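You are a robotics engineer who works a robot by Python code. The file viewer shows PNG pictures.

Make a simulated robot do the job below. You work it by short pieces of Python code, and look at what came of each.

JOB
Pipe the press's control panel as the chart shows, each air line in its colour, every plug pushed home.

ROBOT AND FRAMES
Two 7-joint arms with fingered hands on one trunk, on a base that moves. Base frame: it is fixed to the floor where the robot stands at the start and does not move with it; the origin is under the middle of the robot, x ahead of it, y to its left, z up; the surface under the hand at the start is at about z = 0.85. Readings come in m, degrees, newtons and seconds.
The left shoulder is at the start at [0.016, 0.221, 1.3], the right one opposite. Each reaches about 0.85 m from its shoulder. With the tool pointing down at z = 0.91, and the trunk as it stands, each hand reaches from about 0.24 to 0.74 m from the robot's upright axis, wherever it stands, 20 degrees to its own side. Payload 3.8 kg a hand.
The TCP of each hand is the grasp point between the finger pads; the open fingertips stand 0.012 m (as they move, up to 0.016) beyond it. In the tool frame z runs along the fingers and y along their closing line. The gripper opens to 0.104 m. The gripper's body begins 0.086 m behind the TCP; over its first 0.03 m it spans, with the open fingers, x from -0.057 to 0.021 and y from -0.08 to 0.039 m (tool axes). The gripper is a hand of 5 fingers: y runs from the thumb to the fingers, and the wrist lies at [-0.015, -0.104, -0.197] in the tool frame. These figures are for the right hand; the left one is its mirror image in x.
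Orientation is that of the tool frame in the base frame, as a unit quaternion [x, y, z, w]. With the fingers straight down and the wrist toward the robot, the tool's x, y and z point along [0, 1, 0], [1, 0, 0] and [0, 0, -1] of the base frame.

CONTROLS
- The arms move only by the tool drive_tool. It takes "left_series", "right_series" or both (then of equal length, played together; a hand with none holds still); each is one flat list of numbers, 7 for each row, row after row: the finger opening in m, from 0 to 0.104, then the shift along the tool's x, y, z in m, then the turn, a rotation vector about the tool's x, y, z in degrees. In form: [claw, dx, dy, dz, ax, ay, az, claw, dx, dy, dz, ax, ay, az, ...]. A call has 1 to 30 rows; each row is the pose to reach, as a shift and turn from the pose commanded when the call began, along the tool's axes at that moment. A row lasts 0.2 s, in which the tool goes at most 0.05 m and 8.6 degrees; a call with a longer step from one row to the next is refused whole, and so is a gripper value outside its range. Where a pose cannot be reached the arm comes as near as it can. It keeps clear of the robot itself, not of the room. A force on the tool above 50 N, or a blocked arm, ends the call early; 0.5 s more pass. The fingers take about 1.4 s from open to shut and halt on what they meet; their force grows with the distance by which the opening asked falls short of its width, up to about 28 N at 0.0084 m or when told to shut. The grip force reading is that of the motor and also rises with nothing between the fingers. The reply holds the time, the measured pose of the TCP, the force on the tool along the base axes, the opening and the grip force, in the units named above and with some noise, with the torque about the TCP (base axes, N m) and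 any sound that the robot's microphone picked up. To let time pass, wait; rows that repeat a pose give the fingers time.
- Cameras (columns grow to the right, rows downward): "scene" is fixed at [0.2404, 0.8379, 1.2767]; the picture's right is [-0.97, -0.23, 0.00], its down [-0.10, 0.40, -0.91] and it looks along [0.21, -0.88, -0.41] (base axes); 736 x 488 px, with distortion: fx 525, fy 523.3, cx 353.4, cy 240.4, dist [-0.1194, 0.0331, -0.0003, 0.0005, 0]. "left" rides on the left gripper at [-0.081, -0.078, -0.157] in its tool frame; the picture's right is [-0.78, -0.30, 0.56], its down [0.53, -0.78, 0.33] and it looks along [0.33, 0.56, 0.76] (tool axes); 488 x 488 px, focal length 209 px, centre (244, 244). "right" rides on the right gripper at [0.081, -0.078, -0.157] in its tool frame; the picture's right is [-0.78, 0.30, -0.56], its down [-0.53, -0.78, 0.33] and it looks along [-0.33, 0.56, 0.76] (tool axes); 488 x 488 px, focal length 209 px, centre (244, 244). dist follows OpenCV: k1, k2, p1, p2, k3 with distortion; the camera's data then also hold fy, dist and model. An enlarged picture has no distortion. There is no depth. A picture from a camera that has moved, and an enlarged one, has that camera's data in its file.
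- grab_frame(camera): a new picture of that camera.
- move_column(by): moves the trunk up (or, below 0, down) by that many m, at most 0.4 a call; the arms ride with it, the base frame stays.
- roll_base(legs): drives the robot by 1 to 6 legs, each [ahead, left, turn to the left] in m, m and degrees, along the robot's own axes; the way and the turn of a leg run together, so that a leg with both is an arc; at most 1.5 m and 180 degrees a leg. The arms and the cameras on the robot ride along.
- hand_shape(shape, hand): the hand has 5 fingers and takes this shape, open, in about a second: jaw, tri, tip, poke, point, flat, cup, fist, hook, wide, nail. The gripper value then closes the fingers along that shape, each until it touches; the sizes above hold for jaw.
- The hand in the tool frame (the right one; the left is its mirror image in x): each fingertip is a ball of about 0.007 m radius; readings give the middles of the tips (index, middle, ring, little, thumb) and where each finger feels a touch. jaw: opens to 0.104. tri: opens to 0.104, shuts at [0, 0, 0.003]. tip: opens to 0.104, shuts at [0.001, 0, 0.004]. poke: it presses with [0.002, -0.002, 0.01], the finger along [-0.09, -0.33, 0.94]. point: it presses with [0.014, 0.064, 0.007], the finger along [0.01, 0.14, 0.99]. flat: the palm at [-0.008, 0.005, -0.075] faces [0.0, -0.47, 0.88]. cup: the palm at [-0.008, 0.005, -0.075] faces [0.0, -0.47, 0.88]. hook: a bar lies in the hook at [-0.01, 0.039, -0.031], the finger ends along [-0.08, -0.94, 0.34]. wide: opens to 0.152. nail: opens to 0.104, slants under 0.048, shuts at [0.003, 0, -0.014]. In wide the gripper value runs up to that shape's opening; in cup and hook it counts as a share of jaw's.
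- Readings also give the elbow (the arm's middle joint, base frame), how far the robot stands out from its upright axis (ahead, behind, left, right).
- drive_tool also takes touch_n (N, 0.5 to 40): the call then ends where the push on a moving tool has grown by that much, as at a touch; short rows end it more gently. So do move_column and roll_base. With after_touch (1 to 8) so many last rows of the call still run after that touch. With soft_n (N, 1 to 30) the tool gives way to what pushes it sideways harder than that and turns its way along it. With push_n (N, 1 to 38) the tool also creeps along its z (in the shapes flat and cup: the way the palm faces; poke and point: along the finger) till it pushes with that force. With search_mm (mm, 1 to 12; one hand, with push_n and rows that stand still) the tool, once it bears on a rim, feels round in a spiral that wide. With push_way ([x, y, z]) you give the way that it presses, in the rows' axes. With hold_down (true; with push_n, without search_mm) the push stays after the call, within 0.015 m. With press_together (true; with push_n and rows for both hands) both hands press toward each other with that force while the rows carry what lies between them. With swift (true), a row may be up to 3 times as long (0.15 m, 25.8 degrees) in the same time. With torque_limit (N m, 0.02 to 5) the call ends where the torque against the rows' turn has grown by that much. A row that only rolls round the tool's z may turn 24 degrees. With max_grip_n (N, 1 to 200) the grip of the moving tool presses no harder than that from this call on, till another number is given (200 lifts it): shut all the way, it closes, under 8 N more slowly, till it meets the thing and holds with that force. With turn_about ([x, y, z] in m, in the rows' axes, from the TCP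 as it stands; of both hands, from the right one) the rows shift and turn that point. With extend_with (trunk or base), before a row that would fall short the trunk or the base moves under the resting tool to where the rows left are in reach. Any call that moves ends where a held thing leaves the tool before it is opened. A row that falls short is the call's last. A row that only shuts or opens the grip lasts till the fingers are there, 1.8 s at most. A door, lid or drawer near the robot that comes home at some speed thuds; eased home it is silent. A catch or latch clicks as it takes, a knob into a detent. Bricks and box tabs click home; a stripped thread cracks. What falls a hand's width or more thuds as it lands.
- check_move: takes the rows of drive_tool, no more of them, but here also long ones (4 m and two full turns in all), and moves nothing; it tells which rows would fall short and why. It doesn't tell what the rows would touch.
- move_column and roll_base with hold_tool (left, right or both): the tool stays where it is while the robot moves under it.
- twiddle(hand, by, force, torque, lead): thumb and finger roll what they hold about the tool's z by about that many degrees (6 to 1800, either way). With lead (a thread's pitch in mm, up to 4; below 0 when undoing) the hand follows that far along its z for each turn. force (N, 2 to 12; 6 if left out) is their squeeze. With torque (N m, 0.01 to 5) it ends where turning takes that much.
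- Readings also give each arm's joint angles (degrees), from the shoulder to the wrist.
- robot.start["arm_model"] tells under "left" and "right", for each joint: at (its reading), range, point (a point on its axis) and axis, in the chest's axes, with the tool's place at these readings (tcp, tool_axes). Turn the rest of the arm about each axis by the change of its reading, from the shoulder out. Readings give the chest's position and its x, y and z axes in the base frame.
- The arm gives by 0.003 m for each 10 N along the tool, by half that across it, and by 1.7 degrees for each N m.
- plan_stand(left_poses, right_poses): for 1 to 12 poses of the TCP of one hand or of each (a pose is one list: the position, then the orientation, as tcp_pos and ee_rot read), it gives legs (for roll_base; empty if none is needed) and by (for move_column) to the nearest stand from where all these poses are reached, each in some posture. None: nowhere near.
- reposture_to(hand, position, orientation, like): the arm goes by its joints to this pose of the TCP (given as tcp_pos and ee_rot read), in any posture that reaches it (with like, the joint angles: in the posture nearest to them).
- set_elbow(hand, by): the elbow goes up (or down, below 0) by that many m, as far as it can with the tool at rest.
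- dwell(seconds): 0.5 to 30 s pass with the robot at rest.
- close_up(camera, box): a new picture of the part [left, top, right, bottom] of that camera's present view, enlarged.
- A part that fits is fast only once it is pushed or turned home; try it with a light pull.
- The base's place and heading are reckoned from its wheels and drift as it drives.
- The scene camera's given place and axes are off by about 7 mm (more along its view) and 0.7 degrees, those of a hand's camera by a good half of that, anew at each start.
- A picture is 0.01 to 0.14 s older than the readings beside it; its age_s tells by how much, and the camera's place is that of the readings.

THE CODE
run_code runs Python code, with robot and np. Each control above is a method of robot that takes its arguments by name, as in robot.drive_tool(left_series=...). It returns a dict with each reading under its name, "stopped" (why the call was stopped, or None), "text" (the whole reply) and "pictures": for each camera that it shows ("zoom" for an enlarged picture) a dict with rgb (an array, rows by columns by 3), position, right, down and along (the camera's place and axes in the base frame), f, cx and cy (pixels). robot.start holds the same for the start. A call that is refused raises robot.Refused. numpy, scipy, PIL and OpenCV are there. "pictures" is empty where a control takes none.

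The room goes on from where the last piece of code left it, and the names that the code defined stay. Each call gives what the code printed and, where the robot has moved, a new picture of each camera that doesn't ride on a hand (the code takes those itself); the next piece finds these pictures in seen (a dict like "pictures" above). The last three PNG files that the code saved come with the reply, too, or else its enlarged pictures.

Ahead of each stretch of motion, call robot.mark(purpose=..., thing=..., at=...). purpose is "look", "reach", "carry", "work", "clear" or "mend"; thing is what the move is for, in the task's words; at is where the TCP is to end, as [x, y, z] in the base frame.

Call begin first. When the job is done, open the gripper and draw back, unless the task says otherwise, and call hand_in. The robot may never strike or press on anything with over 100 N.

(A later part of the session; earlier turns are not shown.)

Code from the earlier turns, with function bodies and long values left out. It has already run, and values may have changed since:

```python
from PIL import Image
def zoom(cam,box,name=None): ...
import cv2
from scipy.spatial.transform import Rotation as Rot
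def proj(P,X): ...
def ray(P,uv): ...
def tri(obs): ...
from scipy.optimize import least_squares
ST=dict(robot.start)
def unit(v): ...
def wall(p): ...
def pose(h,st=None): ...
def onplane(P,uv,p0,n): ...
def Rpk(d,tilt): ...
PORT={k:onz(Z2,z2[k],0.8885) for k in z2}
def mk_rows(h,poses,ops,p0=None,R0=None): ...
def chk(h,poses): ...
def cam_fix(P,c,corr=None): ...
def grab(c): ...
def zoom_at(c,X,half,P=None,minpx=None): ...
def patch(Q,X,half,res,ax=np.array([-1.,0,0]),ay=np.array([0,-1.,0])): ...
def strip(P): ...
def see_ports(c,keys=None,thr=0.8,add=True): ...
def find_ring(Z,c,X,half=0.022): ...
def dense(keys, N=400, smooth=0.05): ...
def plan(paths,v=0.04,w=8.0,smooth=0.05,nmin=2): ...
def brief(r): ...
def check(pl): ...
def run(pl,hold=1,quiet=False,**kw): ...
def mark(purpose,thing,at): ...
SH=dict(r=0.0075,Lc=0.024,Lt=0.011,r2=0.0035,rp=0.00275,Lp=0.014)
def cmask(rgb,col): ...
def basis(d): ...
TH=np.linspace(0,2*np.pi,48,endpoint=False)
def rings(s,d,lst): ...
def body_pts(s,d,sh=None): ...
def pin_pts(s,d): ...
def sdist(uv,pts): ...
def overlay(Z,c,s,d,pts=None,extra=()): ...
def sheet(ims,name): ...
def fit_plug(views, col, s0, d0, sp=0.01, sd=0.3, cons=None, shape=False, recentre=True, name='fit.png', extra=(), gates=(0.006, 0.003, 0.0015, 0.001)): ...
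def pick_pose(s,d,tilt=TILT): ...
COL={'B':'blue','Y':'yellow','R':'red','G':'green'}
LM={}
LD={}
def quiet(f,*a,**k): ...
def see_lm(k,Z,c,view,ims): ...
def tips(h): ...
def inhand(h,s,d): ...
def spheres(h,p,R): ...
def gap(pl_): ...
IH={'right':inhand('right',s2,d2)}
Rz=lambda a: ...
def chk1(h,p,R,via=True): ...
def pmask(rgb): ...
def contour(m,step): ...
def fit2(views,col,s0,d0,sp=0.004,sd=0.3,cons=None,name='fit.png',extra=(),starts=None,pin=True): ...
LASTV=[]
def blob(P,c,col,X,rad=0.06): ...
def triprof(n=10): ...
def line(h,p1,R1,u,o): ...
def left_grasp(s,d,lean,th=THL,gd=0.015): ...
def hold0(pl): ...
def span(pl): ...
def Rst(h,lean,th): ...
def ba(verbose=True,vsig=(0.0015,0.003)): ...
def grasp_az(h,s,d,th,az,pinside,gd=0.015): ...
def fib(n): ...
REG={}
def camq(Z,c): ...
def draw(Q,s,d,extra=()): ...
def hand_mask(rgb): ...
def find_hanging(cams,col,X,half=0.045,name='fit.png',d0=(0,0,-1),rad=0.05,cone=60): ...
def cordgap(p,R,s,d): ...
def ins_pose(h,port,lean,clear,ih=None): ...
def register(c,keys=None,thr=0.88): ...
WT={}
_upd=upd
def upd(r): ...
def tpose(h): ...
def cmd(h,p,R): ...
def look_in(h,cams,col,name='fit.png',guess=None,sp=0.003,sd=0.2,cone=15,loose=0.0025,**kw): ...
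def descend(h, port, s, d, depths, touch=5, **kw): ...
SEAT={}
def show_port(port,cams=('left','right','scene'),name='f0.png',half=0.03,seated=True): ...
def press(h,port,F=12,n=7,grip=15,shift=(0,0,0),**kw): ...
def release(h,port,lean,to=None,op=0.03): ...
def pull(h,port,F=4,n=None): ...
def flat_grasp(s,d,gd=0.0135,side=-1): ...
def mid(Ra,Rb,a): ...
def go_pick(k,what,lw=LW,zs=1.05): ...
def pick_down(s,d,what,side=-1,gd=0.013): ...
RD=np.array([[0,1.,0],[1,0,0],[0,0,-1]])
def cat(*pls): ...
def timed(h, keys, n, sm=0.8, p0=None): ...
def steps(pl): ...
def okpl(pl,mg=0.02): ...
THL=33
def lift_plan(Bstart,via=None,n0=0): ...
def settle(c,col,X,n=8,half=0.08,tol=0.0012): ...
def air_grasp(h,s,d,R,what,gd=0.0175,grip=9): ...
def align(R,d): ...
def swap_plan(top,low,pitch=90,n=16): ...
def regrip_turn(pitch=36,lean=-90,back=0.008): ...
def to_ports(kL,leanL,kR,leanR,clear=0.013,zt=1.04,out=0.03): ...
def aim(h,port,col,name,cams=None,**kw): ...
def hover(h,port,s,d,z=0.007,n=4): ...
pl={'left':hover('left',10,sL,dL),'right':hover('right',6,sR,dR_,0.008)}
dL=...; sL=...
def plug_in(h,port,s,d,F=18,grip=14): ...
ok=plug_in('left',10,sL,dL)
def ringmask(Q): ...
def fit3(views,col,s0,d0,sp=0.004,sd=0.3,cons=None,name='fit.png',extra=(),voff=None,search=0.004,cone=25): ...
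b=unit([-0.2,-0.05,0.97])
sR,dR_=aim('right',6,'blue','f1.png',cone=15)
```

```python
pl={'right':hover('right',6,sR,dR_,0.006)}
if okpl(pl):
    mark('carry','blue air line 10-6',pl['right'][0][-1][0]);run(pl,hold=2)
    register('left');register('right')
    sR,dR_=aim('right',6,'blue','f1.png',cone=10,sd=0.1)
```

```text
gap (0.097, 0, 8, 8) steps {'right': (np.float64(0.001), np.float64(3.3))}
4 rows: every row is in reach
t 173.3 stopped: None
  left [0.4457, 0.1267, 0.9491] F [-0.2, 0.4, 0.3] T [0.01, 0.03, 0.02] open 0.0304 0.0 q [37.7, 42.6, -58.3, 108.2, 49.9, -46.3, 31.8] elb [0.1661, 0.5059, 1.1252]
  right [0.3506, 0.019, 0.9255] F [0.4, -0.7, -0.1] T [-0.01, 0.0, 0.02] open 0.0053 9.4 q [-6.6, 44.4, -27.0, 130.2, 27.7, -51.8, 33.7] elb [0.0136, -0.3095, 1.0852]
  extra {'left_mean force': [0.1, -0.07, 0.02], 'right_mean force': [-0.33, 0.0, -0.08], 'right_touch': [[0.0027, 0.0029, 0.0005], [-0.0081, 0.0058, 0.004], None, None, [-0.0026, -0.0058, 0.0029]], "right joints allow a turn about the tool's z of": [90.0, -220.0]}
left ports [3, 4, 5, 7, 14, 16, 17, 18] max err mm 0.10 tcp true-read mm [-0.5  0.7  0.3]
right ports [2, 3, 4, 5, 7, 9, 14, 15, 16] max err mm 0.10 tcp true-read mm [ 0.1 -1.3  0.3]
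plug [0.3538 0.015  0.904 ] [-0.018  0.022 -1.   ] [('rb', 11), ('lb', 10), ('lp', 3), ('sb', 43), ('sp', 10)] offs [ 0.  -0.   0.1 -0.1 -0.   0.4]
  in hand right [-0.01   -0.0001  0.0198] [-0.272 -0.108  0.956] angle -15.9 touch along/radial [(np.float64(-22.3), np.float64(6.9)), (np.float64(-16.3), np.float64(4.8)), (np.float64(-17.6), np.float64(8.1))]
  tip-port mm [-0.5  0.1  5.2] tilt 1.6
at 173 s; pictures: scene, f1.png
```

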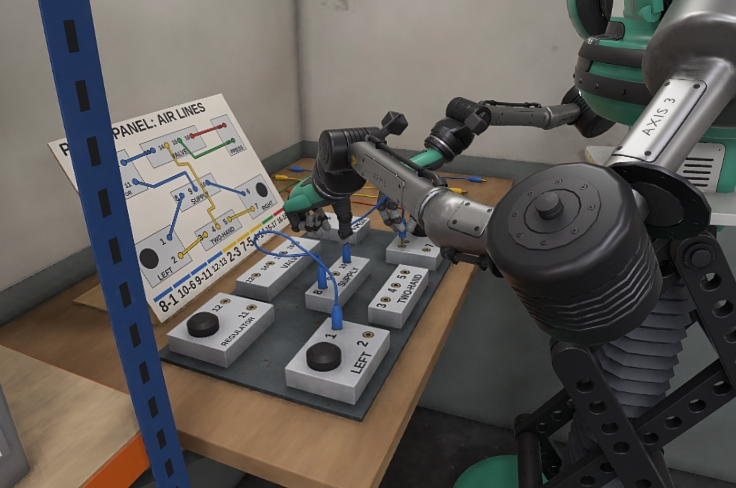

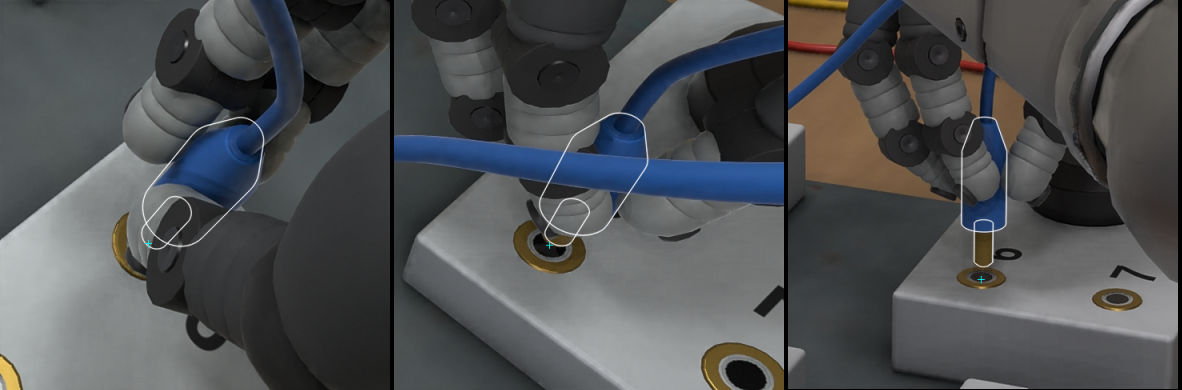

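```python
def finish(h,port,s,d,lean,**kw):
    ok=plug_in(h,port,s,d,**kw)
    if ok:
        r=pull(h,port);ok=r[h+'_force'][2]<-1.5
        if ok: release(h,port,lean)
    print('DONE' if ok else 'NOT DONE',port);return ok
ok=finish('right',6,sR,dR_,-72)
register('left');register('right');show_port(6);sheet([grab('left')['rgb'],grab('right')['rgb']],'hands.png')
```

```text
above seat mm 14.3
   F [0.1, -0.5, -0.3] stop True
NOT IN
NOT DONE 6
left ports [3, 4, 5, 7, 14, 16, 17, 18] max err mm 0.13 tcp true-read mm [-0.3  0.6  0.2]
right ports [2, 3, 4, 5, 7, 9, 15, 16] max err mm 0.07 tcp true-read mm [ 0.9 -2.6  1.2]
at 175 s; pictures: scene, f0.png, hands.png
```

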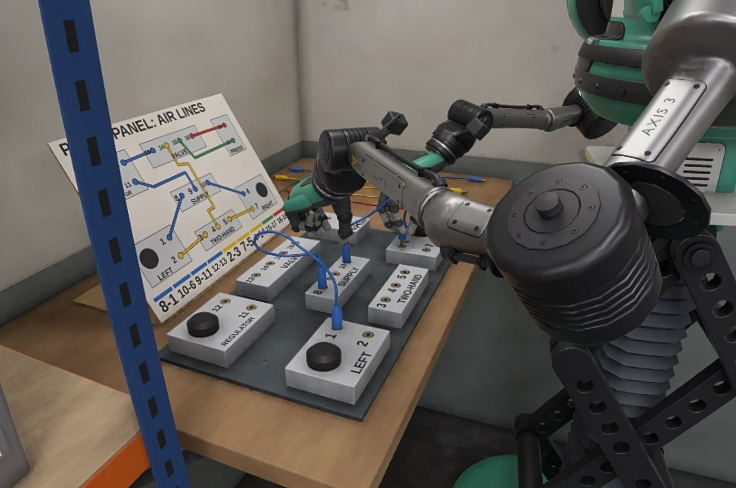

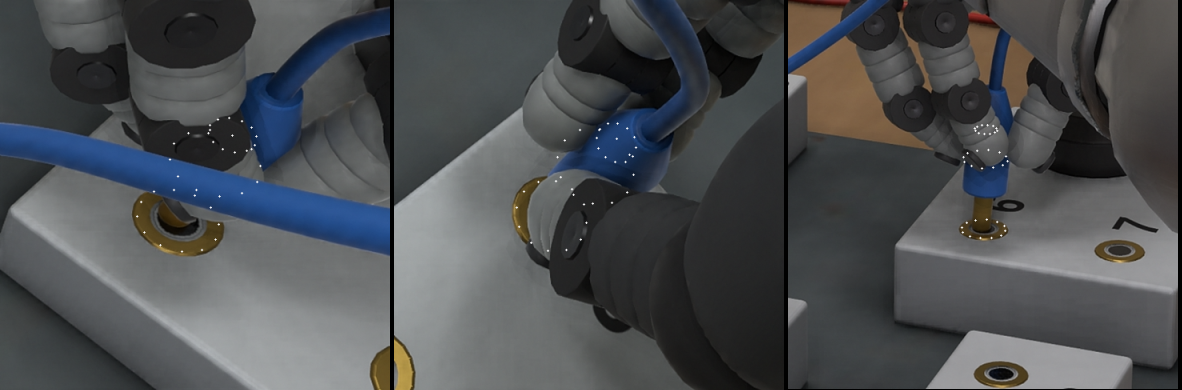

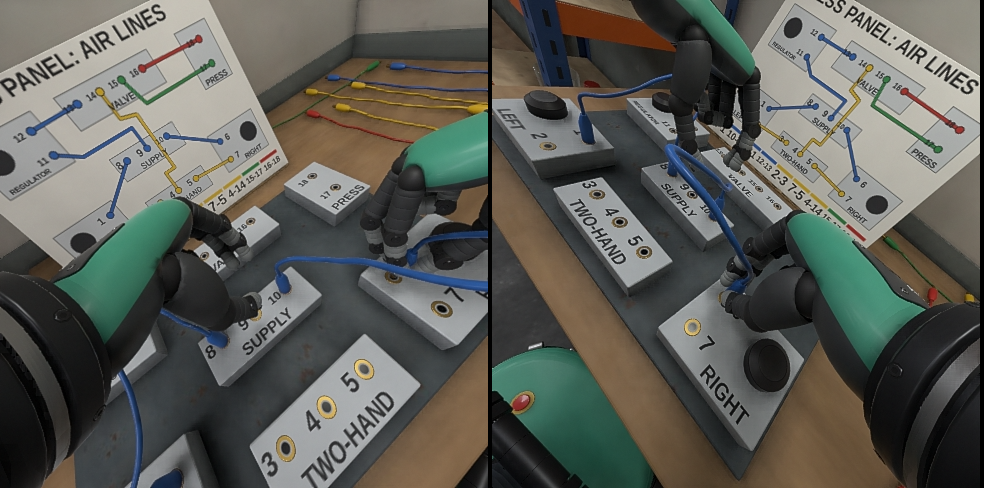

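```python
X=PORT[6]+[0,0,0.02];ZA=zoom_at('right',X,0.028);ZB=zoom_at('left',X,0.028);ZC=zoom_at('scene',X,0.02,minpx=24);sheet([ZA['rgb'],ZB['rgb'],ZC['rgb'][:,124:612]],'a.png')
sR,dR_=aim('right',6,'blue','f1.png',cone=15,sd=0.2);print(ST['right_touch'])
```

```text
plug [0.3543 0.0141 0.8984] [ 0.055  0.024 -0.998] [('rb', 10), ('lb', 17), ('lp', 7), ('sb', 45), ('sp', 7)] offs [ 0.  -0.   0.1  0.1  0.   0.2]
  in hand right [-0.0094  0.0003  0.0216] [-0.272 -0.051  0.961] angle -15.8 touch along/radial [(np.float64(-24.1), np.float64(6.8)), (np.float64(-17.6), np.float64(6.6)), (np.float64(-19.5), np.float64(7.0))]
  tip-port mm [ 0.9 -0.7 -0.4] tilt 3.5
[[0.0034, 0.0033, 0.0003], [-0.0083, 0.0066, 0.004], None, None, [-0.0029, -0.0057, 0.0029]]
at 175 s; pictures: a.png, f1.png
```

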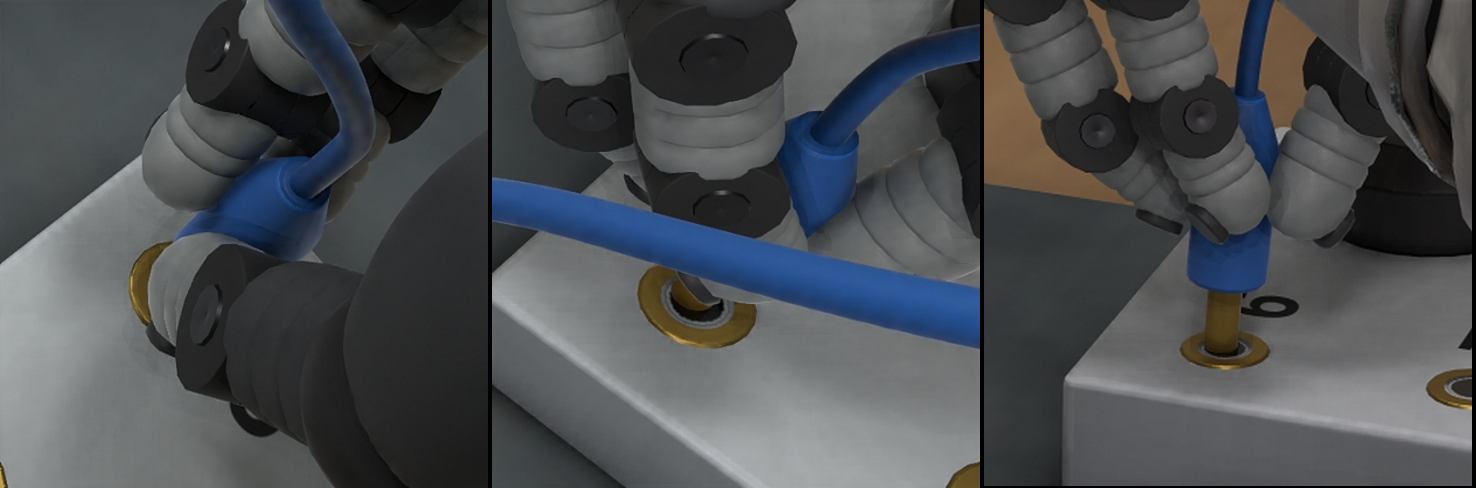

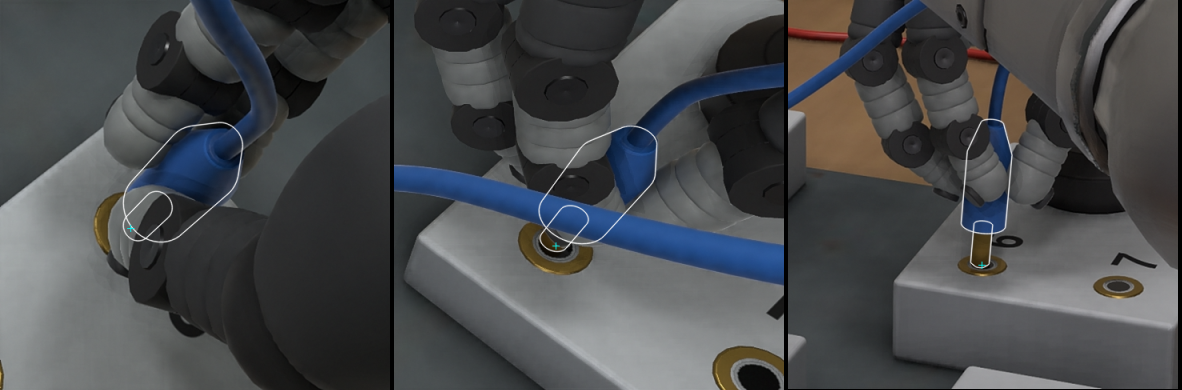

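```python
r=descend('right',6,sR,dR_,[0.0008,0.0008,-0.0005,-0.002,-0.004,-0.0065,-0.0085],touch=6,quiet=True);print(r['right_force'],r['stopped'])
if pose('right')[0][2]-SEAT['right']<0.0105:
    r=press('right',6,F=18,n=9,grip=14,quiet=True);print(r['right_force'],r.get('heard'),r.get('right_touch'))
    if 'snap' in str(r.get('heard')):
        r=pull('right',6)
        if r['right_force'][2]<-1.5: release('right',6,-72)
register('left');register('right');show_port(6);sheet([grab('left')['rgb'],grab('right')['rgb']],'hands.png')
```

```text
above seat mm 6.2
[-0.3, -0.9, 3.8] None
   above seat mm -4.1
[-1.8, -2.0, 17.1] snap [[0.0051, 0.0017, 0.0007], [-0.0061, 0.005, 0.0021], None, None, [-0.0006, -0.0064, 0.0015]]
pull: F [-1.8, 1.0, -3.1] rose mm 3.5 stopped None None
left ports [3, 4, 5, 7, 14, 16, 17, 18] max err mm 0.12 tcp true-read mm [-0.5  0.6  0.3]
right ports [2, 3, 4, 5, 7, 14, 15, 16] max err mm 0.05 tcp true-read mm [ 0.6 -2.4  1.4]
at 183 s; pictures: scene, f0.png, hands.png
```

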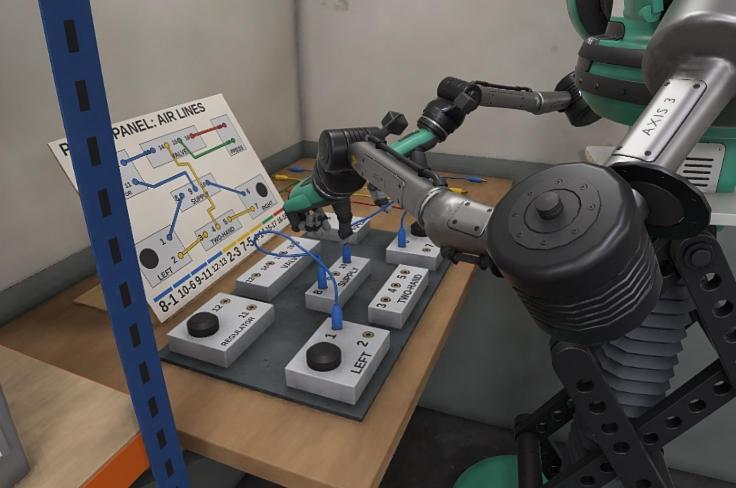

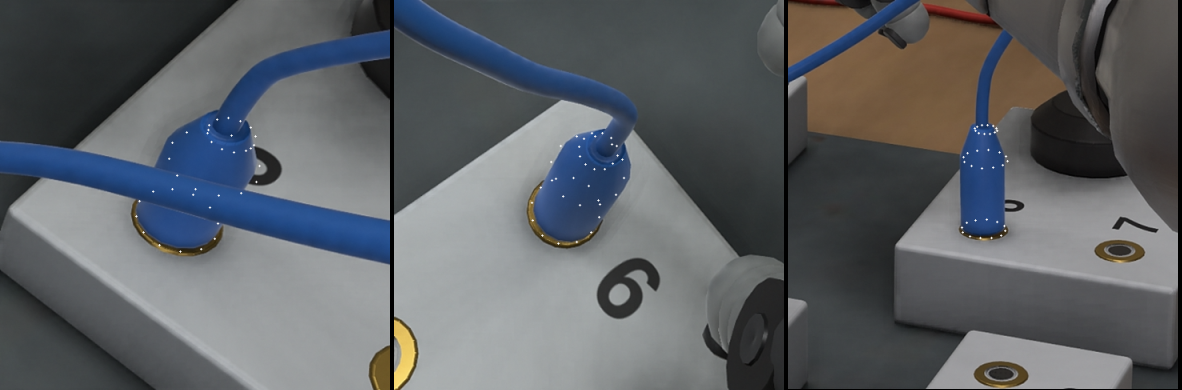

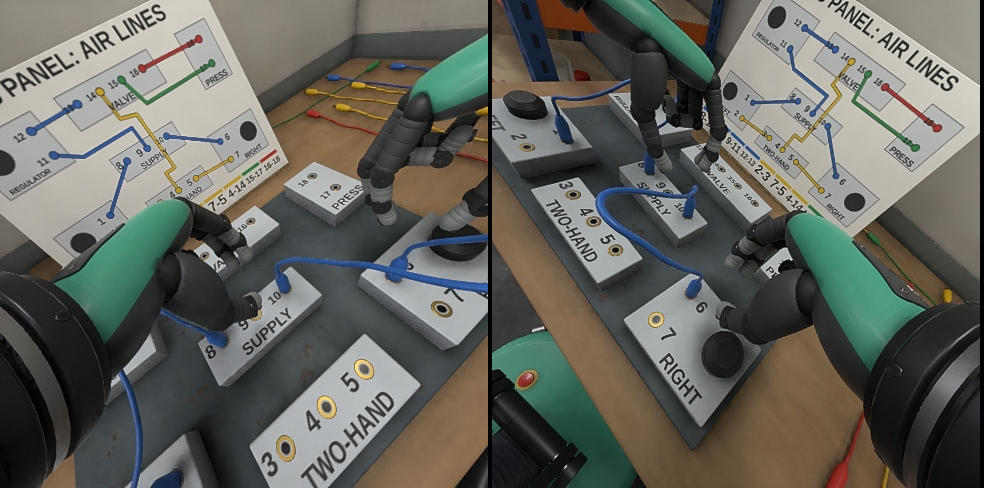

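```python
def carve(views,col,lo,hi,res=0.003,dil=2):
    g=np.stack(np.meshgrid(*[np.arange(a,b,res) for a,b in zip(lo,hi)],indexing='ij'),-1).reshape(-1,3);yes=np.zeros(len(g),int);no=np.zeros(len(g),int)
    for P,c in views:
        Q=camq(P,c);m=cv2.dilate(cmask_thin(P['rgb'],col),np.ones((dil,dil)));uv=proj(Q,g);H,W=m.shape;fr=(g-Q['position'])@Q['along']>0.03
        ins=fr&(uv[:,0]>=0)&(uv[:,1]>=0)&(uv[:,0]<W)&(uv[:,1]<H);v=np.zeros(len(g),bool);v[ins]=m[uv[ins,1].astype(int),uv[ins,0].astype(int)]>0;yes+=v
    return g[yes==len(views)]
def cmask_thin(rgb,col):
    hsv=cv2.cvtColor(np.asarray(rgb).astype(np.uint8),cv2.COLOR_RGB2HSV);H,S,V=[hsv[...,i].astype(int) for i in range(3)]
    m={'blue':(H>98)&(H<122)&(S>95)&(V>30),'yellow':(H>=20)&(H<32)&(S>165)&(V>60),'red':((H<6)|(H>170))&(S>140)&(V>35),'green':(H>52)&(H<76)&(S>110)&(V>30)}[col]
    return m.astype(np.uint8)
A=zoom('scene',[230,170,450,340]);B=zoom('right',[30,50,290,310]);C=grab('left');sheet([A['rgb'],B['rgb'],C['rgb']],'a.png')
```

```text
at 183 s; pictures: a.png
```

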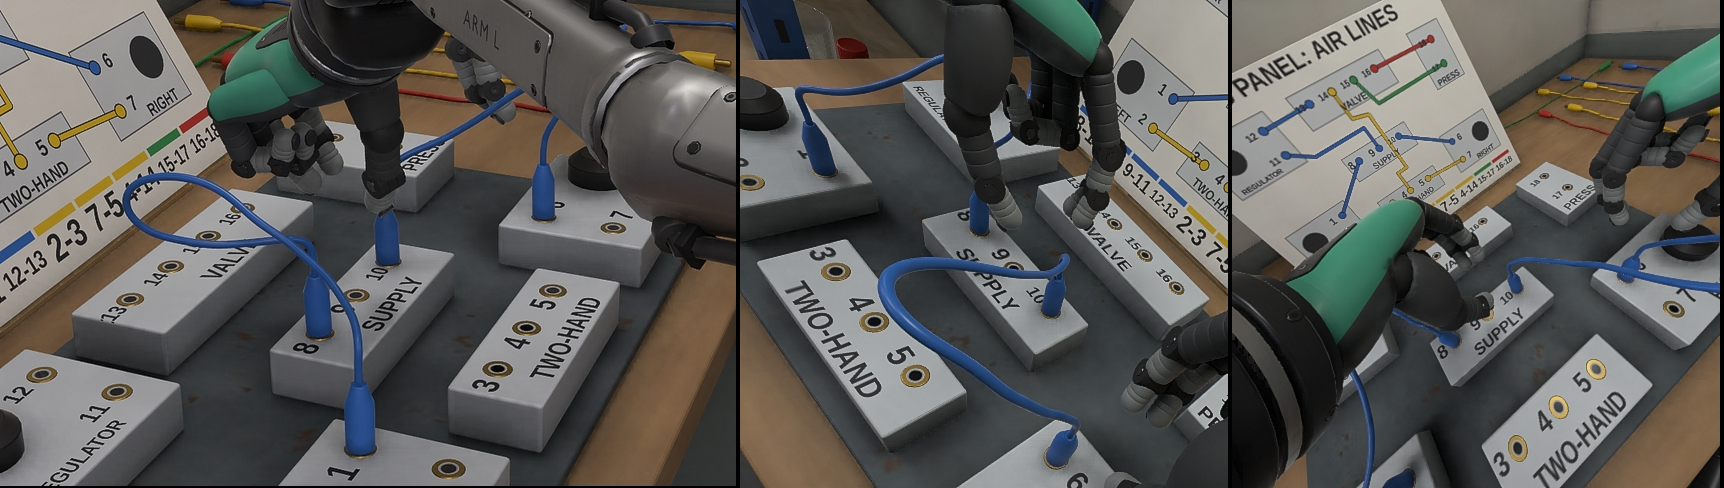

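```python
def fit_lying(k,cams=('right','left','scene')):
    V=[(zoom_at(c,LM[k]-LD[k]*0.01,0.04),c) for c in cams]
    return fit3(V,COL[k[0]],LM[k],LD[k],sp=0.005,sd=0.1,cone=10,search=0.009,voff={'right':0,'left':0.003,'scene':0.003},cons=lambda s,d:[d[2]/0.01,(s[2]-0.8562)/0.001],extra=tips('right'))
print(LM['B3n'],LD['B3n'])
if go_pick('B3n','blue air line 9-11, near plug'):
    s,d=fit_lying('B3n')
    register('left');A=zoom('scene',[230,170,450,340]);C=grab('left');sheet([A['rgb'],C['rgb']],'a.png')
```

```text
[ 0.3548 -0.4304  0.8558] [-0.9907  0.1355  0.0081]
(0.128, 0, 8, 8)
18 rows: every row is in reach
t 187.0 stopped: None
  left [0.4512, 0.1002, 1.0485] F [-0.1, 0.2, 0.9] T [-0.01, 0.02, 0.01] open 0.0377 0.1 q [38.5, 38.2, -49.8, 118.8, 39.1, -63.0, 67.8] elb [0.1815, 0.491, 1.1194]
  right [0.3694, -0.432, 0.8911] F [0.7, -0.5, -0.4] T [-0.01, -0.05, 0.01] open 0.0319 0.1 q [-0.9, 45.0, 1.4, 95.2, 8.5, -98.5, 97.2] elb [0.0401, -0.3255, 1.0941]
  extra {"left joints allow a turn about the tool's z of": [210.0, -120.0], "right joints allow a turn about the tool's z of": [90.0, -90.0]}
plug [ 0.3545 -0.4279  0.8556] [-0.992  0.127 -0.006] [('rb', 39), ('rp', 12), ('sb', 31), ('sp', 0)] offs [-0.   0.   0.6 -0.6]
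left ports [2, 3, 4, 5, 7, 9, 15, 16, 17, 18] max err mm 0.07 tcp true-read mm [ 0.6 -1.2  0.1]
at 187 s; pictures: scene, fit.png, a.png
```

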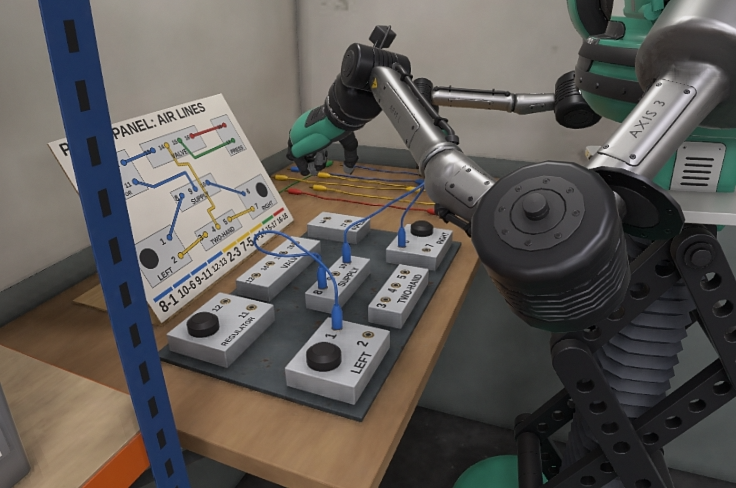

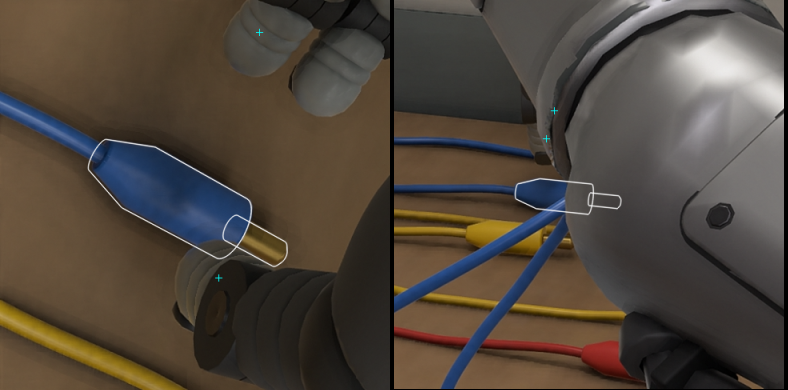

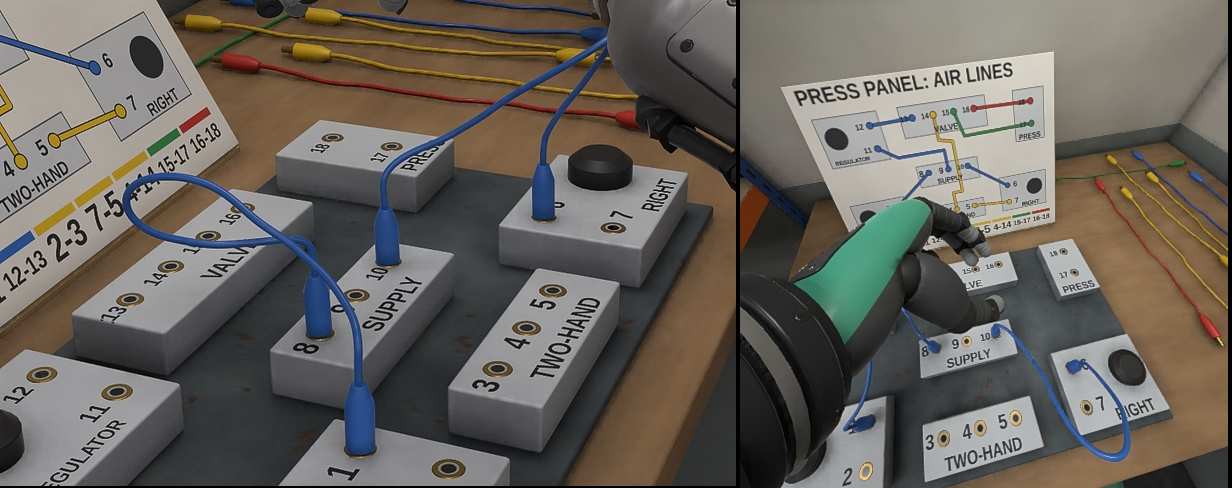

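```python
QA,QC=camq(A,'scene'),camq(C,'left');print('10-6 apex',tri([(QA,(618,32)),(QC,(368,457))]))
for y in(0.21,0.24,0.27): print(onplane(QA,(125,198),np.array([0,y,0]),np.array([0,1.,0])))
r=pick_down(s,d,'blue air line 9-11, near plug')
look_in('right',['right'],'blue',cone=10)
def box_prof(a,b):
    v=np.convolve(np.ones(a),np.ones(b));v=np.convolve(v,[.5,.5]);return np.cumsum(v)/v.sum()
OFFH=0.068
def lane_lift(xB,dlane,zend=1.215):
    r0=pose('right');u=unit([dlane[0],dlane[1],0]);p0=r0[0];H=p0+u*(xB-OFFH*u[0]-p0[0])/u[0];Ps=H-u*0.10
    Z=lambda p,z:np.r_[p[:2],z]
    keys=[(1,p0+[0,0,0.008],r0[1],0),(4,Z(p0+(Ps-p0)*0.3,0.965),r0[1],0),(10,Z(Ps,1.165),r0[1],0),(14,Z(H,1.175),r0[1],0),(18,Z(H,zend),r0[1],0),(19,Z(H,zend+0.002),r0[1],0)]
    return hold0({'right':timed('right',keys,19)})
def air_carry(p0,R0,b=10):
    u=box_prof(5,b);n=len(u);h0=p0+R0[:,0]*OFFH;h1=np.r_[0.465,-0.158,1.272];ps=[]
    for i,a in enumerate(u): R=mid(R0,RD,min(1,(i+1)/(n-1)) if 0 else a*0.35+0.65*(i+1)/n);ps.append((h0+(h1-h0)*a-R[:,0]*OFFH,R))
    l0=pose('left');RL=Rst('left',85,THL);pre=np.array([0.47,-0.158+0.06,0.96])
    return {'right':(ps,[0.0]*n),'left':timed('left',[(n-9,l0[0],l0[1],0.038),(n-5,np.array([0.465,-0.01,1.0]),RL,0.038),(n-1,pre,RL,0.038),(n,pre,RL,0.038)],n)}
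pl=lane_lift(0.55,-LD['B3n']);okpl(pl);pl2=air_carry(*pl['right'][0][-1])
both=cat({'right':pl['right'],'left':([pose('left')]*19,[0.038]*19)},pl2);print(okpl(both))
```

```text
10-6 apex (array([0.3092, 0.0669, 1.0232]), [0.00017046683840838967, 0.00017046683840829185])
[0.5387 0.21   0.968 ]
[0.5242 0.24   0.9828]
[0.5098 0.27   0.9975]
None [0.3671, -0.4289, 0.8645] [0.1, 0.5, 0.1]
t 191.3 stopped: None
  left [0.4512, 0.1005, 1.0486] F [0.8, -0.6, -0.6] T [-0.03, 0.02, 0.0] open 0.0377 0.1 q [38.5, 38.2, -49.8, 118.8, 39.1, -63.0, 67.7] elb [0.1781, 0.4909, 1.1189]
  right [0.3655, -0.429, 0.8625] F [0.4, 0.3, 2.5] T [0.01, 0.0, -0.02] open 0.0074 7.8 q [-1.7, 43.3, -0.3, 92.6, 6.4, -94.5, 98.0] elb [0.0351, -0.3134, 1.0868]
  extra {'left_mean force': [0.0, -0.18, 0.08], 'right_mean force': [0.35, 0.59, 2.23], 'right_touch': [[0.0083, 0.0053, 0.005], [-0.009, 0.0064, 0.0035], None, None, [-0.0003, -0.0084, 0.0069]], "right joints allow a turn about the tool's z of": [50.0, -90.0]}
plug [ 0.3536 -0.4281  0.8548] [-0.996  0.05  -0.075] [('rb', 47), ('rp', 7)] offs [ 0. -0.]
  in hand right [-0.012   0.0005  0.0077] [-0.995  0.073  0.073] angle -85.8 touch along/radial [(np.float64(-20.0), np.float64(6.4)), (np.float64(-2.8), np.float64(7.3)), (np.float64(-12.3), np.float64(8.0))]
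gap (0.365, 0, 10, 0) steps {'right': (np.float64(0.033), np.float64(0.0))}
19 rows: every row is in reach
gap (0.173, 33, 8, 10) steps {'right': (np.float64(0.033), np.float64(7.6)), 'left': (np.float64(0.03), np.float64(0.1))}
34 rows: every row is in reach
True
at 191 s; pictures: scene, fit.png
```

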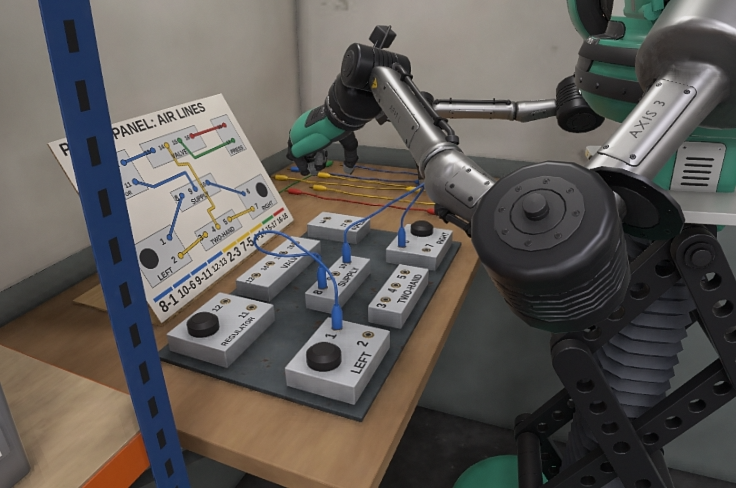

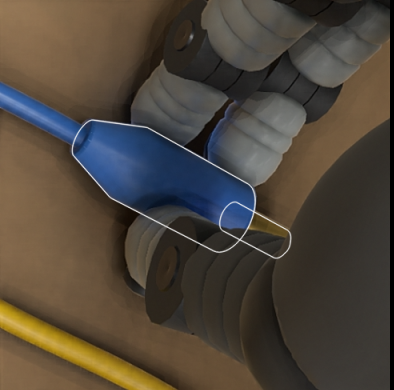

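```python
def lift_and_bring(k,xB,what,b=10):
    pl=lane_lift(xB,-LD[k],1.225)
    if not okpl(pl): return False
    mark('carry',what,pl['right'][0][-1][0]);r=run(pl,hold=0,quiet=True);print(r['stopped'],r['right_tcp_pos'],r['right_joint angles'],r.get('right_touch'))
    if r['stopped']: return False
    pl=air_carry(*pose('right'),b=b)
    if not okpl(pl): return False
    mark('carry',what,pl['right'][0][-1][0]);r=run(pl,hold=1);return not r['stopped']
if lift_and_bring('B3n',0.55,'blue air line 9-11'):
    X=settle('left','blue',[0.463,-0.155,0.945])
    sB,dB=find_hanging(['left','scene','right'],'blue',X,cone=30,rad=0.035)
    sheet([grab('left')['rgb'],grab('right')['rgb']],'hands.png')
```

```text
gap (0.365, 0, 10, 0) steps {'right': (np.float64(0.033), np.float64(0.0))}
19 rows: every row is in reach
None [0.484, -0.4472, 1.2252] [93.6, 63.6, -72.4, 73.8, 45.5, -115.3, 91.0] [[0.0081, 0.0045, 0.005], [-0.009, 0.0057, 0.0042], None, None, [-0.0007, -0.0082, 0.0043]]
gap (0.173, 14, 8, 10) steps {'right': (np.float64(0.025), np.float64(7.6)), 'left': (np.float64(0.03), np.float64(0.1))}
15 rows: every row is in reach
t 199.2 stopped: None
  left [0.4688, -0.0973, 0.9625] F [-0.9, 0.1, 0.6] T [0.04, -0.01, 0.01] open 0.0377 0.1 q [41.5, 3.5, -64.1, 84.1, 17.5, -55.4, 75.2] elb [0.216, 0.3213, 1.0892]
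  right [0.463, -0.2265, 1.2735] F [0.3, -0.3, -0.4] T [-0.03, 0.0, -0.03] open 0.0069 8.3 q [92.3, 76.7, -62.7, 110.5, 80.4, -85.4, 32.4] elb [0.1108, -0.3928, 1.3204]
  extra {'right_touch': [[0.008, 0.005, 0.0049], [-0.0084, 0.0056, 0.0045], None, None, [-0.0003, -0.0079, 0.0041]], "left joints allow a turn about the tool's z of": [40.0, -50.0], "right joints allow a turn about the tool's z of": [130.0, -110.0]}
settle [None, [490.0, -155.0, 963.0], [472.0, -157.0, 951.0], [465.0, -159.0, 947.0], [465.0, -159.0, 947.0]]
plug [ 0.4656 -0.1599  0.9322] [ 0.032 -0.058 -0.998] [('lb', 27), ('lp', 4), ('sb', 43), ('sp', 14), ('rb', 17)] offs [ 0.   0.   0.3 -0.2 -0.1 -3.1]
at 204 s; pictures: scene, fit.png, hands.png
```

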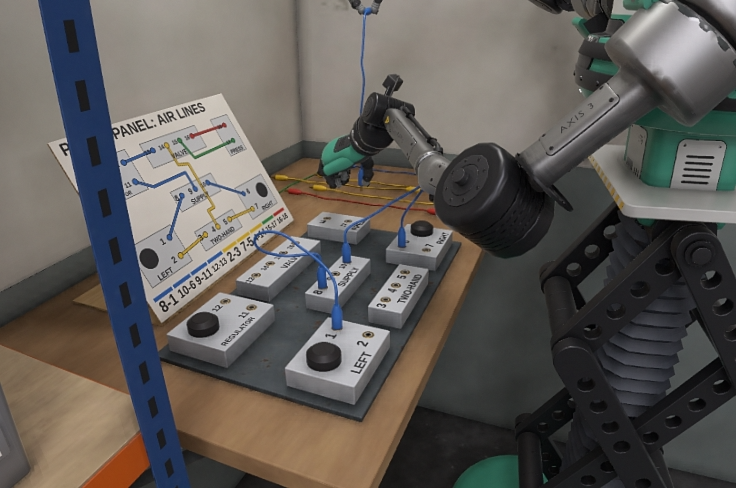

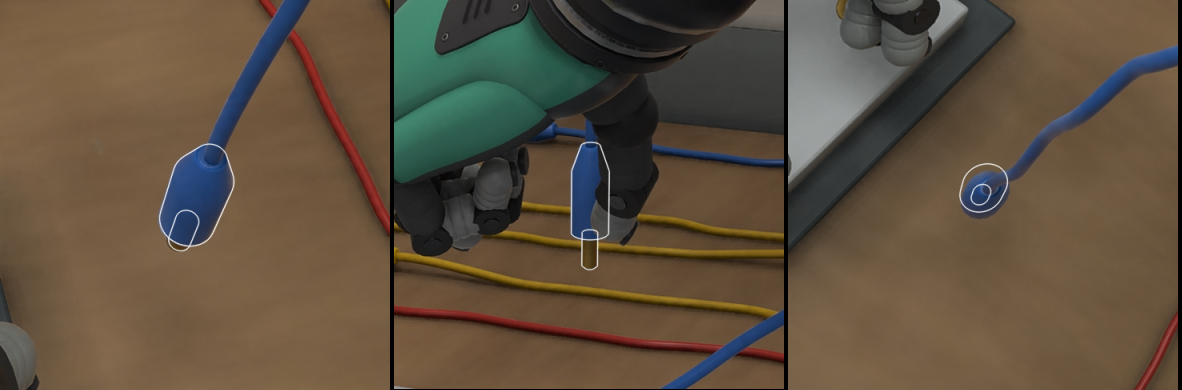

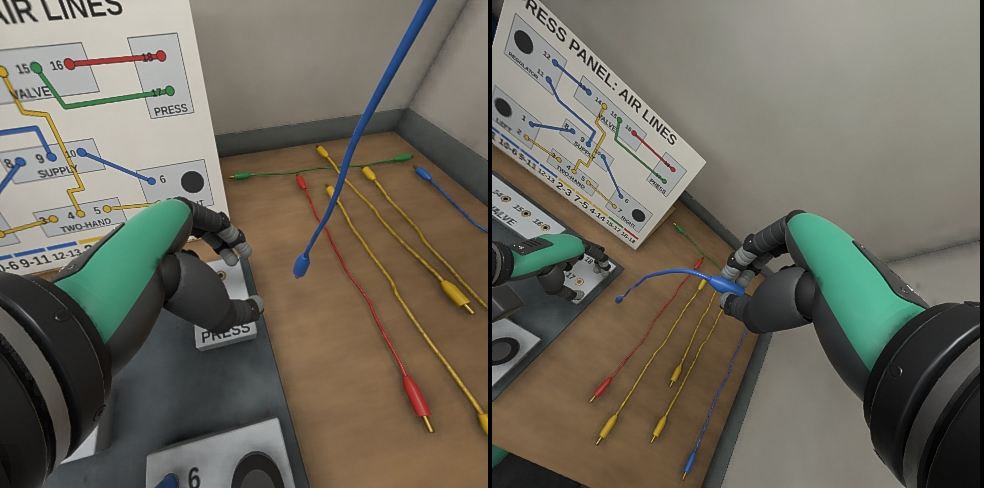

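```python
def three(h):
    T=ST.get(h+'_touch');return bool(T) and all(T[i] for i in(0,1,4)) and ST[h+'_opening']>0.002
def take_and_swap(sB,dB,col,what,top=(0.46,-0.105,1.27),low=(0.465,-0.145,1.005)):
    r=air_grasp('left',sB,dB,align(Rst('left',85,THL),dB),what+', hanging plug')
    ST['left_touch']=r.get('left_touch')
    if not three('left'): print('left grip poor');return None
    look_in('left',['left','scene','right'],col,cone=20,name='f0.png')
    pl=swap_plan(top,np.array(low));print(span(pl))
    if not okpl(pl): return None
    mark('carry',what+' (hang it from the left hand)',pl['right'][0][-1][0]);r=run(pl,hold=0,quiet=True)
    if r['stopped']: brief(r);return None
    c=regrip_turn(back=0.004);X=settle('right',col,c,half=0.05)
    sA,dA=find_hanging(['right','scene','left'],col,c,cone=35,rad=0.035,name='f1.png');inhand('right',sA-dA*0.0175,dA);return sA,dA
_upd2=_upd
def upd(r):
    REG.clear();WT.clear()
    for h in('left','right'): ST.pop(h+'_touch',None)
    return _upd2(r)
res=take_and_swap(sB,dB,'blue','blue air line 9-11')
```

```text
t 207.3 stopped: None
  left [0.4688, -0.1579, 0.9524] F [-0.2, 0.1, -0.6] T [0.04, -0.02, 0.0] open 0.0068 7.1 q [46.7, -4.6, -71.8, 72.6, 13.4, -48.6, 85.4] elb [0.23, 0.2751, 1.1037]
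  right [0.4628, -0.2264, 1.2735] F [0.6, -0.7, -0.6] T [-0.01, 0.0, -0.02] open 0.0064 8.3 q [92.7, 76.6, -62.5, 110.4, 80.5, -85.9, 32.4] elb [0.1109, -0.3919, 1.3152]
  extra {'left_mean force': [0.07, 0.07, 0.02], 'left_touch': [[-0.0061, 0.0064, 0.0022], [0.0057, 0.0075, 0.0045], None, None, [0.0003, -0.0064, 0.0023]], 'right_mean force': [-0.37, -0.28, -0.46], 'right_touch': [[0.0087, 0.0039, 0.0042], [-0.0084, 0.0063, 0.0036], None, None, [-0.0011, -0.0082, 0.0046]], "left joints allow a turn about the tool's z of": [90.0, -30.0]}
plug [ 0.4699 -0.1624  0.9334] [-0.029 -0.186 -0.982] [('lb', 14), ('sb', 33), ('sp', 11), ('rb', 15)] offs [ 0.  -0.  -0.5  0.1 -0.1 -2.6]
  in hand left [0.0076 0.0007 0.0181] [ 0.422 -0.051  0.905] angle 25.0 touch along/radial [(np.float64(-20.4), np.float64(7.4)), (np.float64(-13.4), np.float64(7.3)), (np.float64(-17.0), np.float64(8.0))]
[0.307 0.307 0.206]
gap (0.134, 1, 8, 10) steps {'right': (np.float64(0.024), np.float64(7.6)), 'left': (np.float64(0.031), np.float64(1.9))}
16 rows: every row is in reach
gap (0.091, 10, 10, 8) steps {'right': (np.float64(0.001), np.float64(7.5))}
11 rows: every row is in reach
t 215.6 stopped: None
  left [0.4593, -0.106, 1.2684] F [0.5, 0.0, -0.8] T [0.01, 0.01, 0.02] open 0.006 8.9 q [86.0, -2.7, -61.1, 85.2, 49.7, -87.2, 80.4] elb [0.307, 0.2872, 1.2902]
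  right [0.4671, -0.1523, 1.0077] F [0.8, 0.8, 1.1] T [-0.04, -0.02, 0.0] open 0.036 0.1 q [-0.3, 48.9, 1.4, 109.1, 72.2, -56.8, 21.9] elb [0.0398, -0.3346, 1.1095]
  extra {'left_touch': [[-0.0053, 0.0056, 0.0019], [0.006, 0.0068, 0.0057], None, None, [-0.0011, -0.0051, 0.0033]], "right joints allow a turn about the tool's z of": [160.0, -170.0]}
settle [[466.0, -147.0, 1002.0], [467.0, -147.0, 1002.0]]
plug [ 0.4665 -0.1451  0.9877] [-0.018  0.221 -0.975] [('rb', 23), ('sb', 82), ('sp', 15), ('lb', 24), ('lp', 0)] offs [-0.   0.  -0.1 -0.6 -0.2 -1.2]
in hand right [ 0.0009 -0.0003  0.0044] [-0.394 -0.019  0.919] angle -23.2
at 216 s; pictures: scene, f0.png, f1.png
```

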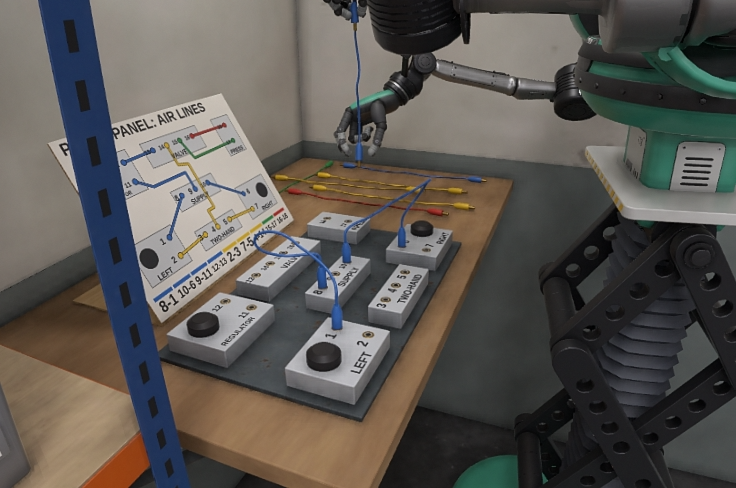

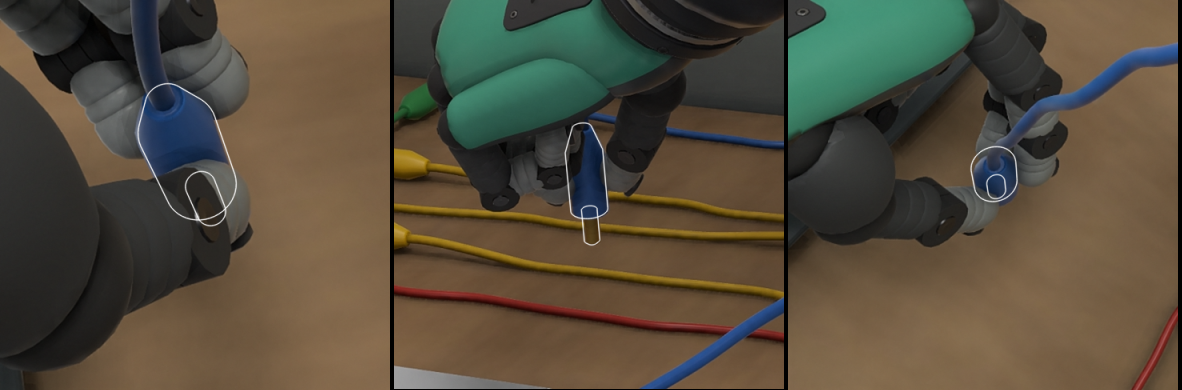

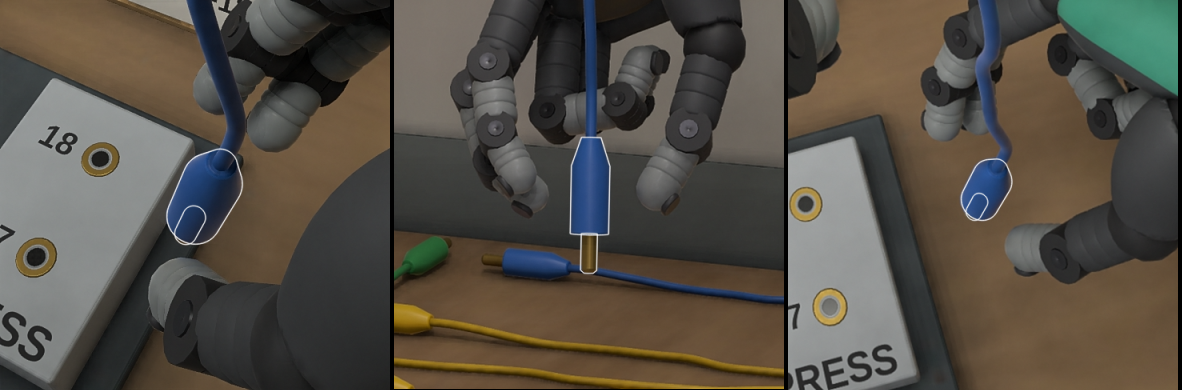

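```python
sA,dA=res
r=air_grasp('right',sA,dA,align(Rst('right',-90,THL),dA),'blue air line 9-11, hanging plug')
print(three('right'))
s,d=look_in('right',['right','scene','left'],'blue',cone=20)
print(IH)
```

```text
t 218.2 stopped: None
  left [0.4592, -0.1061, 1.2684] F [0.2, 0.3, -1.2] T [0.04, 0.02, 0.02] open 0.0066 8.7 q [86.0, -2.7, -61.1, 85.2, 49.7, -87.2, 80.4] elb [0.307, 0.2872, 1.2902]
  right [0.4668, -0.1526, 1.0087] F [0.0, 0.0, -0.7] T [0.02, -0.01, -0.02] open 0.004 6.8 q [-0.9, 45.5, 4.0, 104.0, 82.5, -57.0, 16.1] elb [0.0365, -0.3246, 1.0994]
  extra {'left_mean force': [-0.02, -0.07, -0.37], 'left_touch': [[-0.0048, 0.0044, 0.0015], [0.0059, 0.0072, 0.0048], None, None, [0.0014, -0.0059, 0.003]], 'right_mean force': [-0.06, 0.12, 0.06], 'right_touch': [[0.0067, 0.0062, 0.0027], [-0.0047, 0.0051, 0.007], None, None, [-0.0002, -0.0058, 0.004]], "right joints allow a turn about the tool's z of": [180.0, -110.0]}
True
plug [ 0.4677 -0.1428  0.9892] [-0.033  0.278 -0.96 ] [('rb', 11), ('rp', 0), ('sb', 59), ('sp', 17), ('lb', 24), ('lp', 0)] offs [-0.  -0.  -0.7  1.4 -0.5 -1.9]
  in hand right [-0.0072  0.0012  0.0206] [-0.496 -0.017  0.868] angle -29.7 touch along/radial [(np.float64(-22.5), np.float64(5.6)), (np.float64(-13.1), np.float64(5.9)), (np.float64(-17.7), np.float64(7.6))]
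{'right': (array([-0.0072,  0.0012,  0.0206]), array([-0.4958, -0.0169,  0.8683])), 'left': (array([0.0076, 0.0007, 0.0181]), array([ 0.422 , -0.051 ,  0.9051]))}
at 218 s; pictures: scene, fit.png
```

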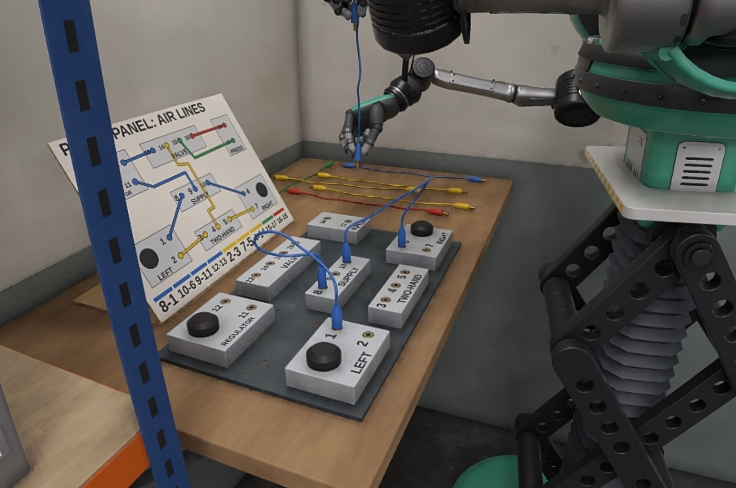

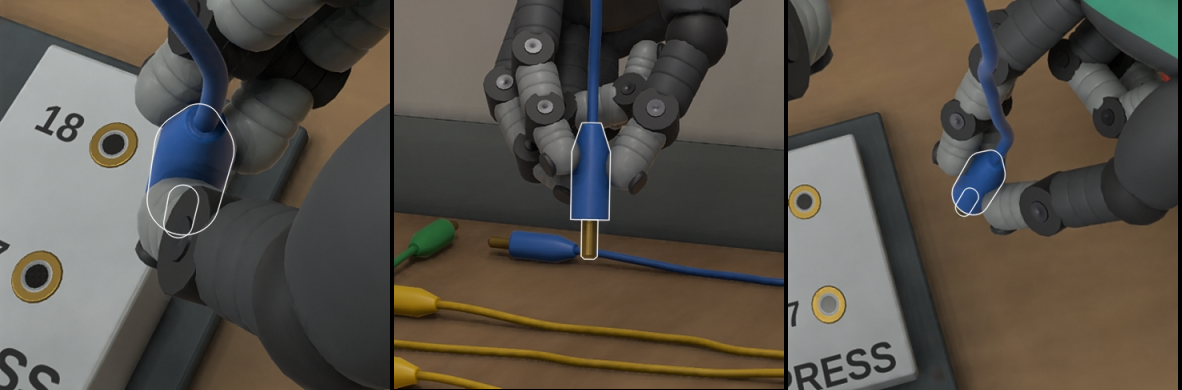

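```python
Ps={c:grab(c) for c in ['left','right']}
Z=zoom('scene',[190,170,490,370])
ims=[]
for c,P in list(Ps.items()):
    ims.append(cv2.resize(np.ascontiguousarray(P['rgb']),None,fx=1.5,fy=1.5,interpolation=cv2.INTER_CUBIC))
sheet(ims,'f0.png');Image.fromarray(Z['rgb']).save('f1.png')
```

```text
at 218 s; pictures: f0.png, f1.png
```

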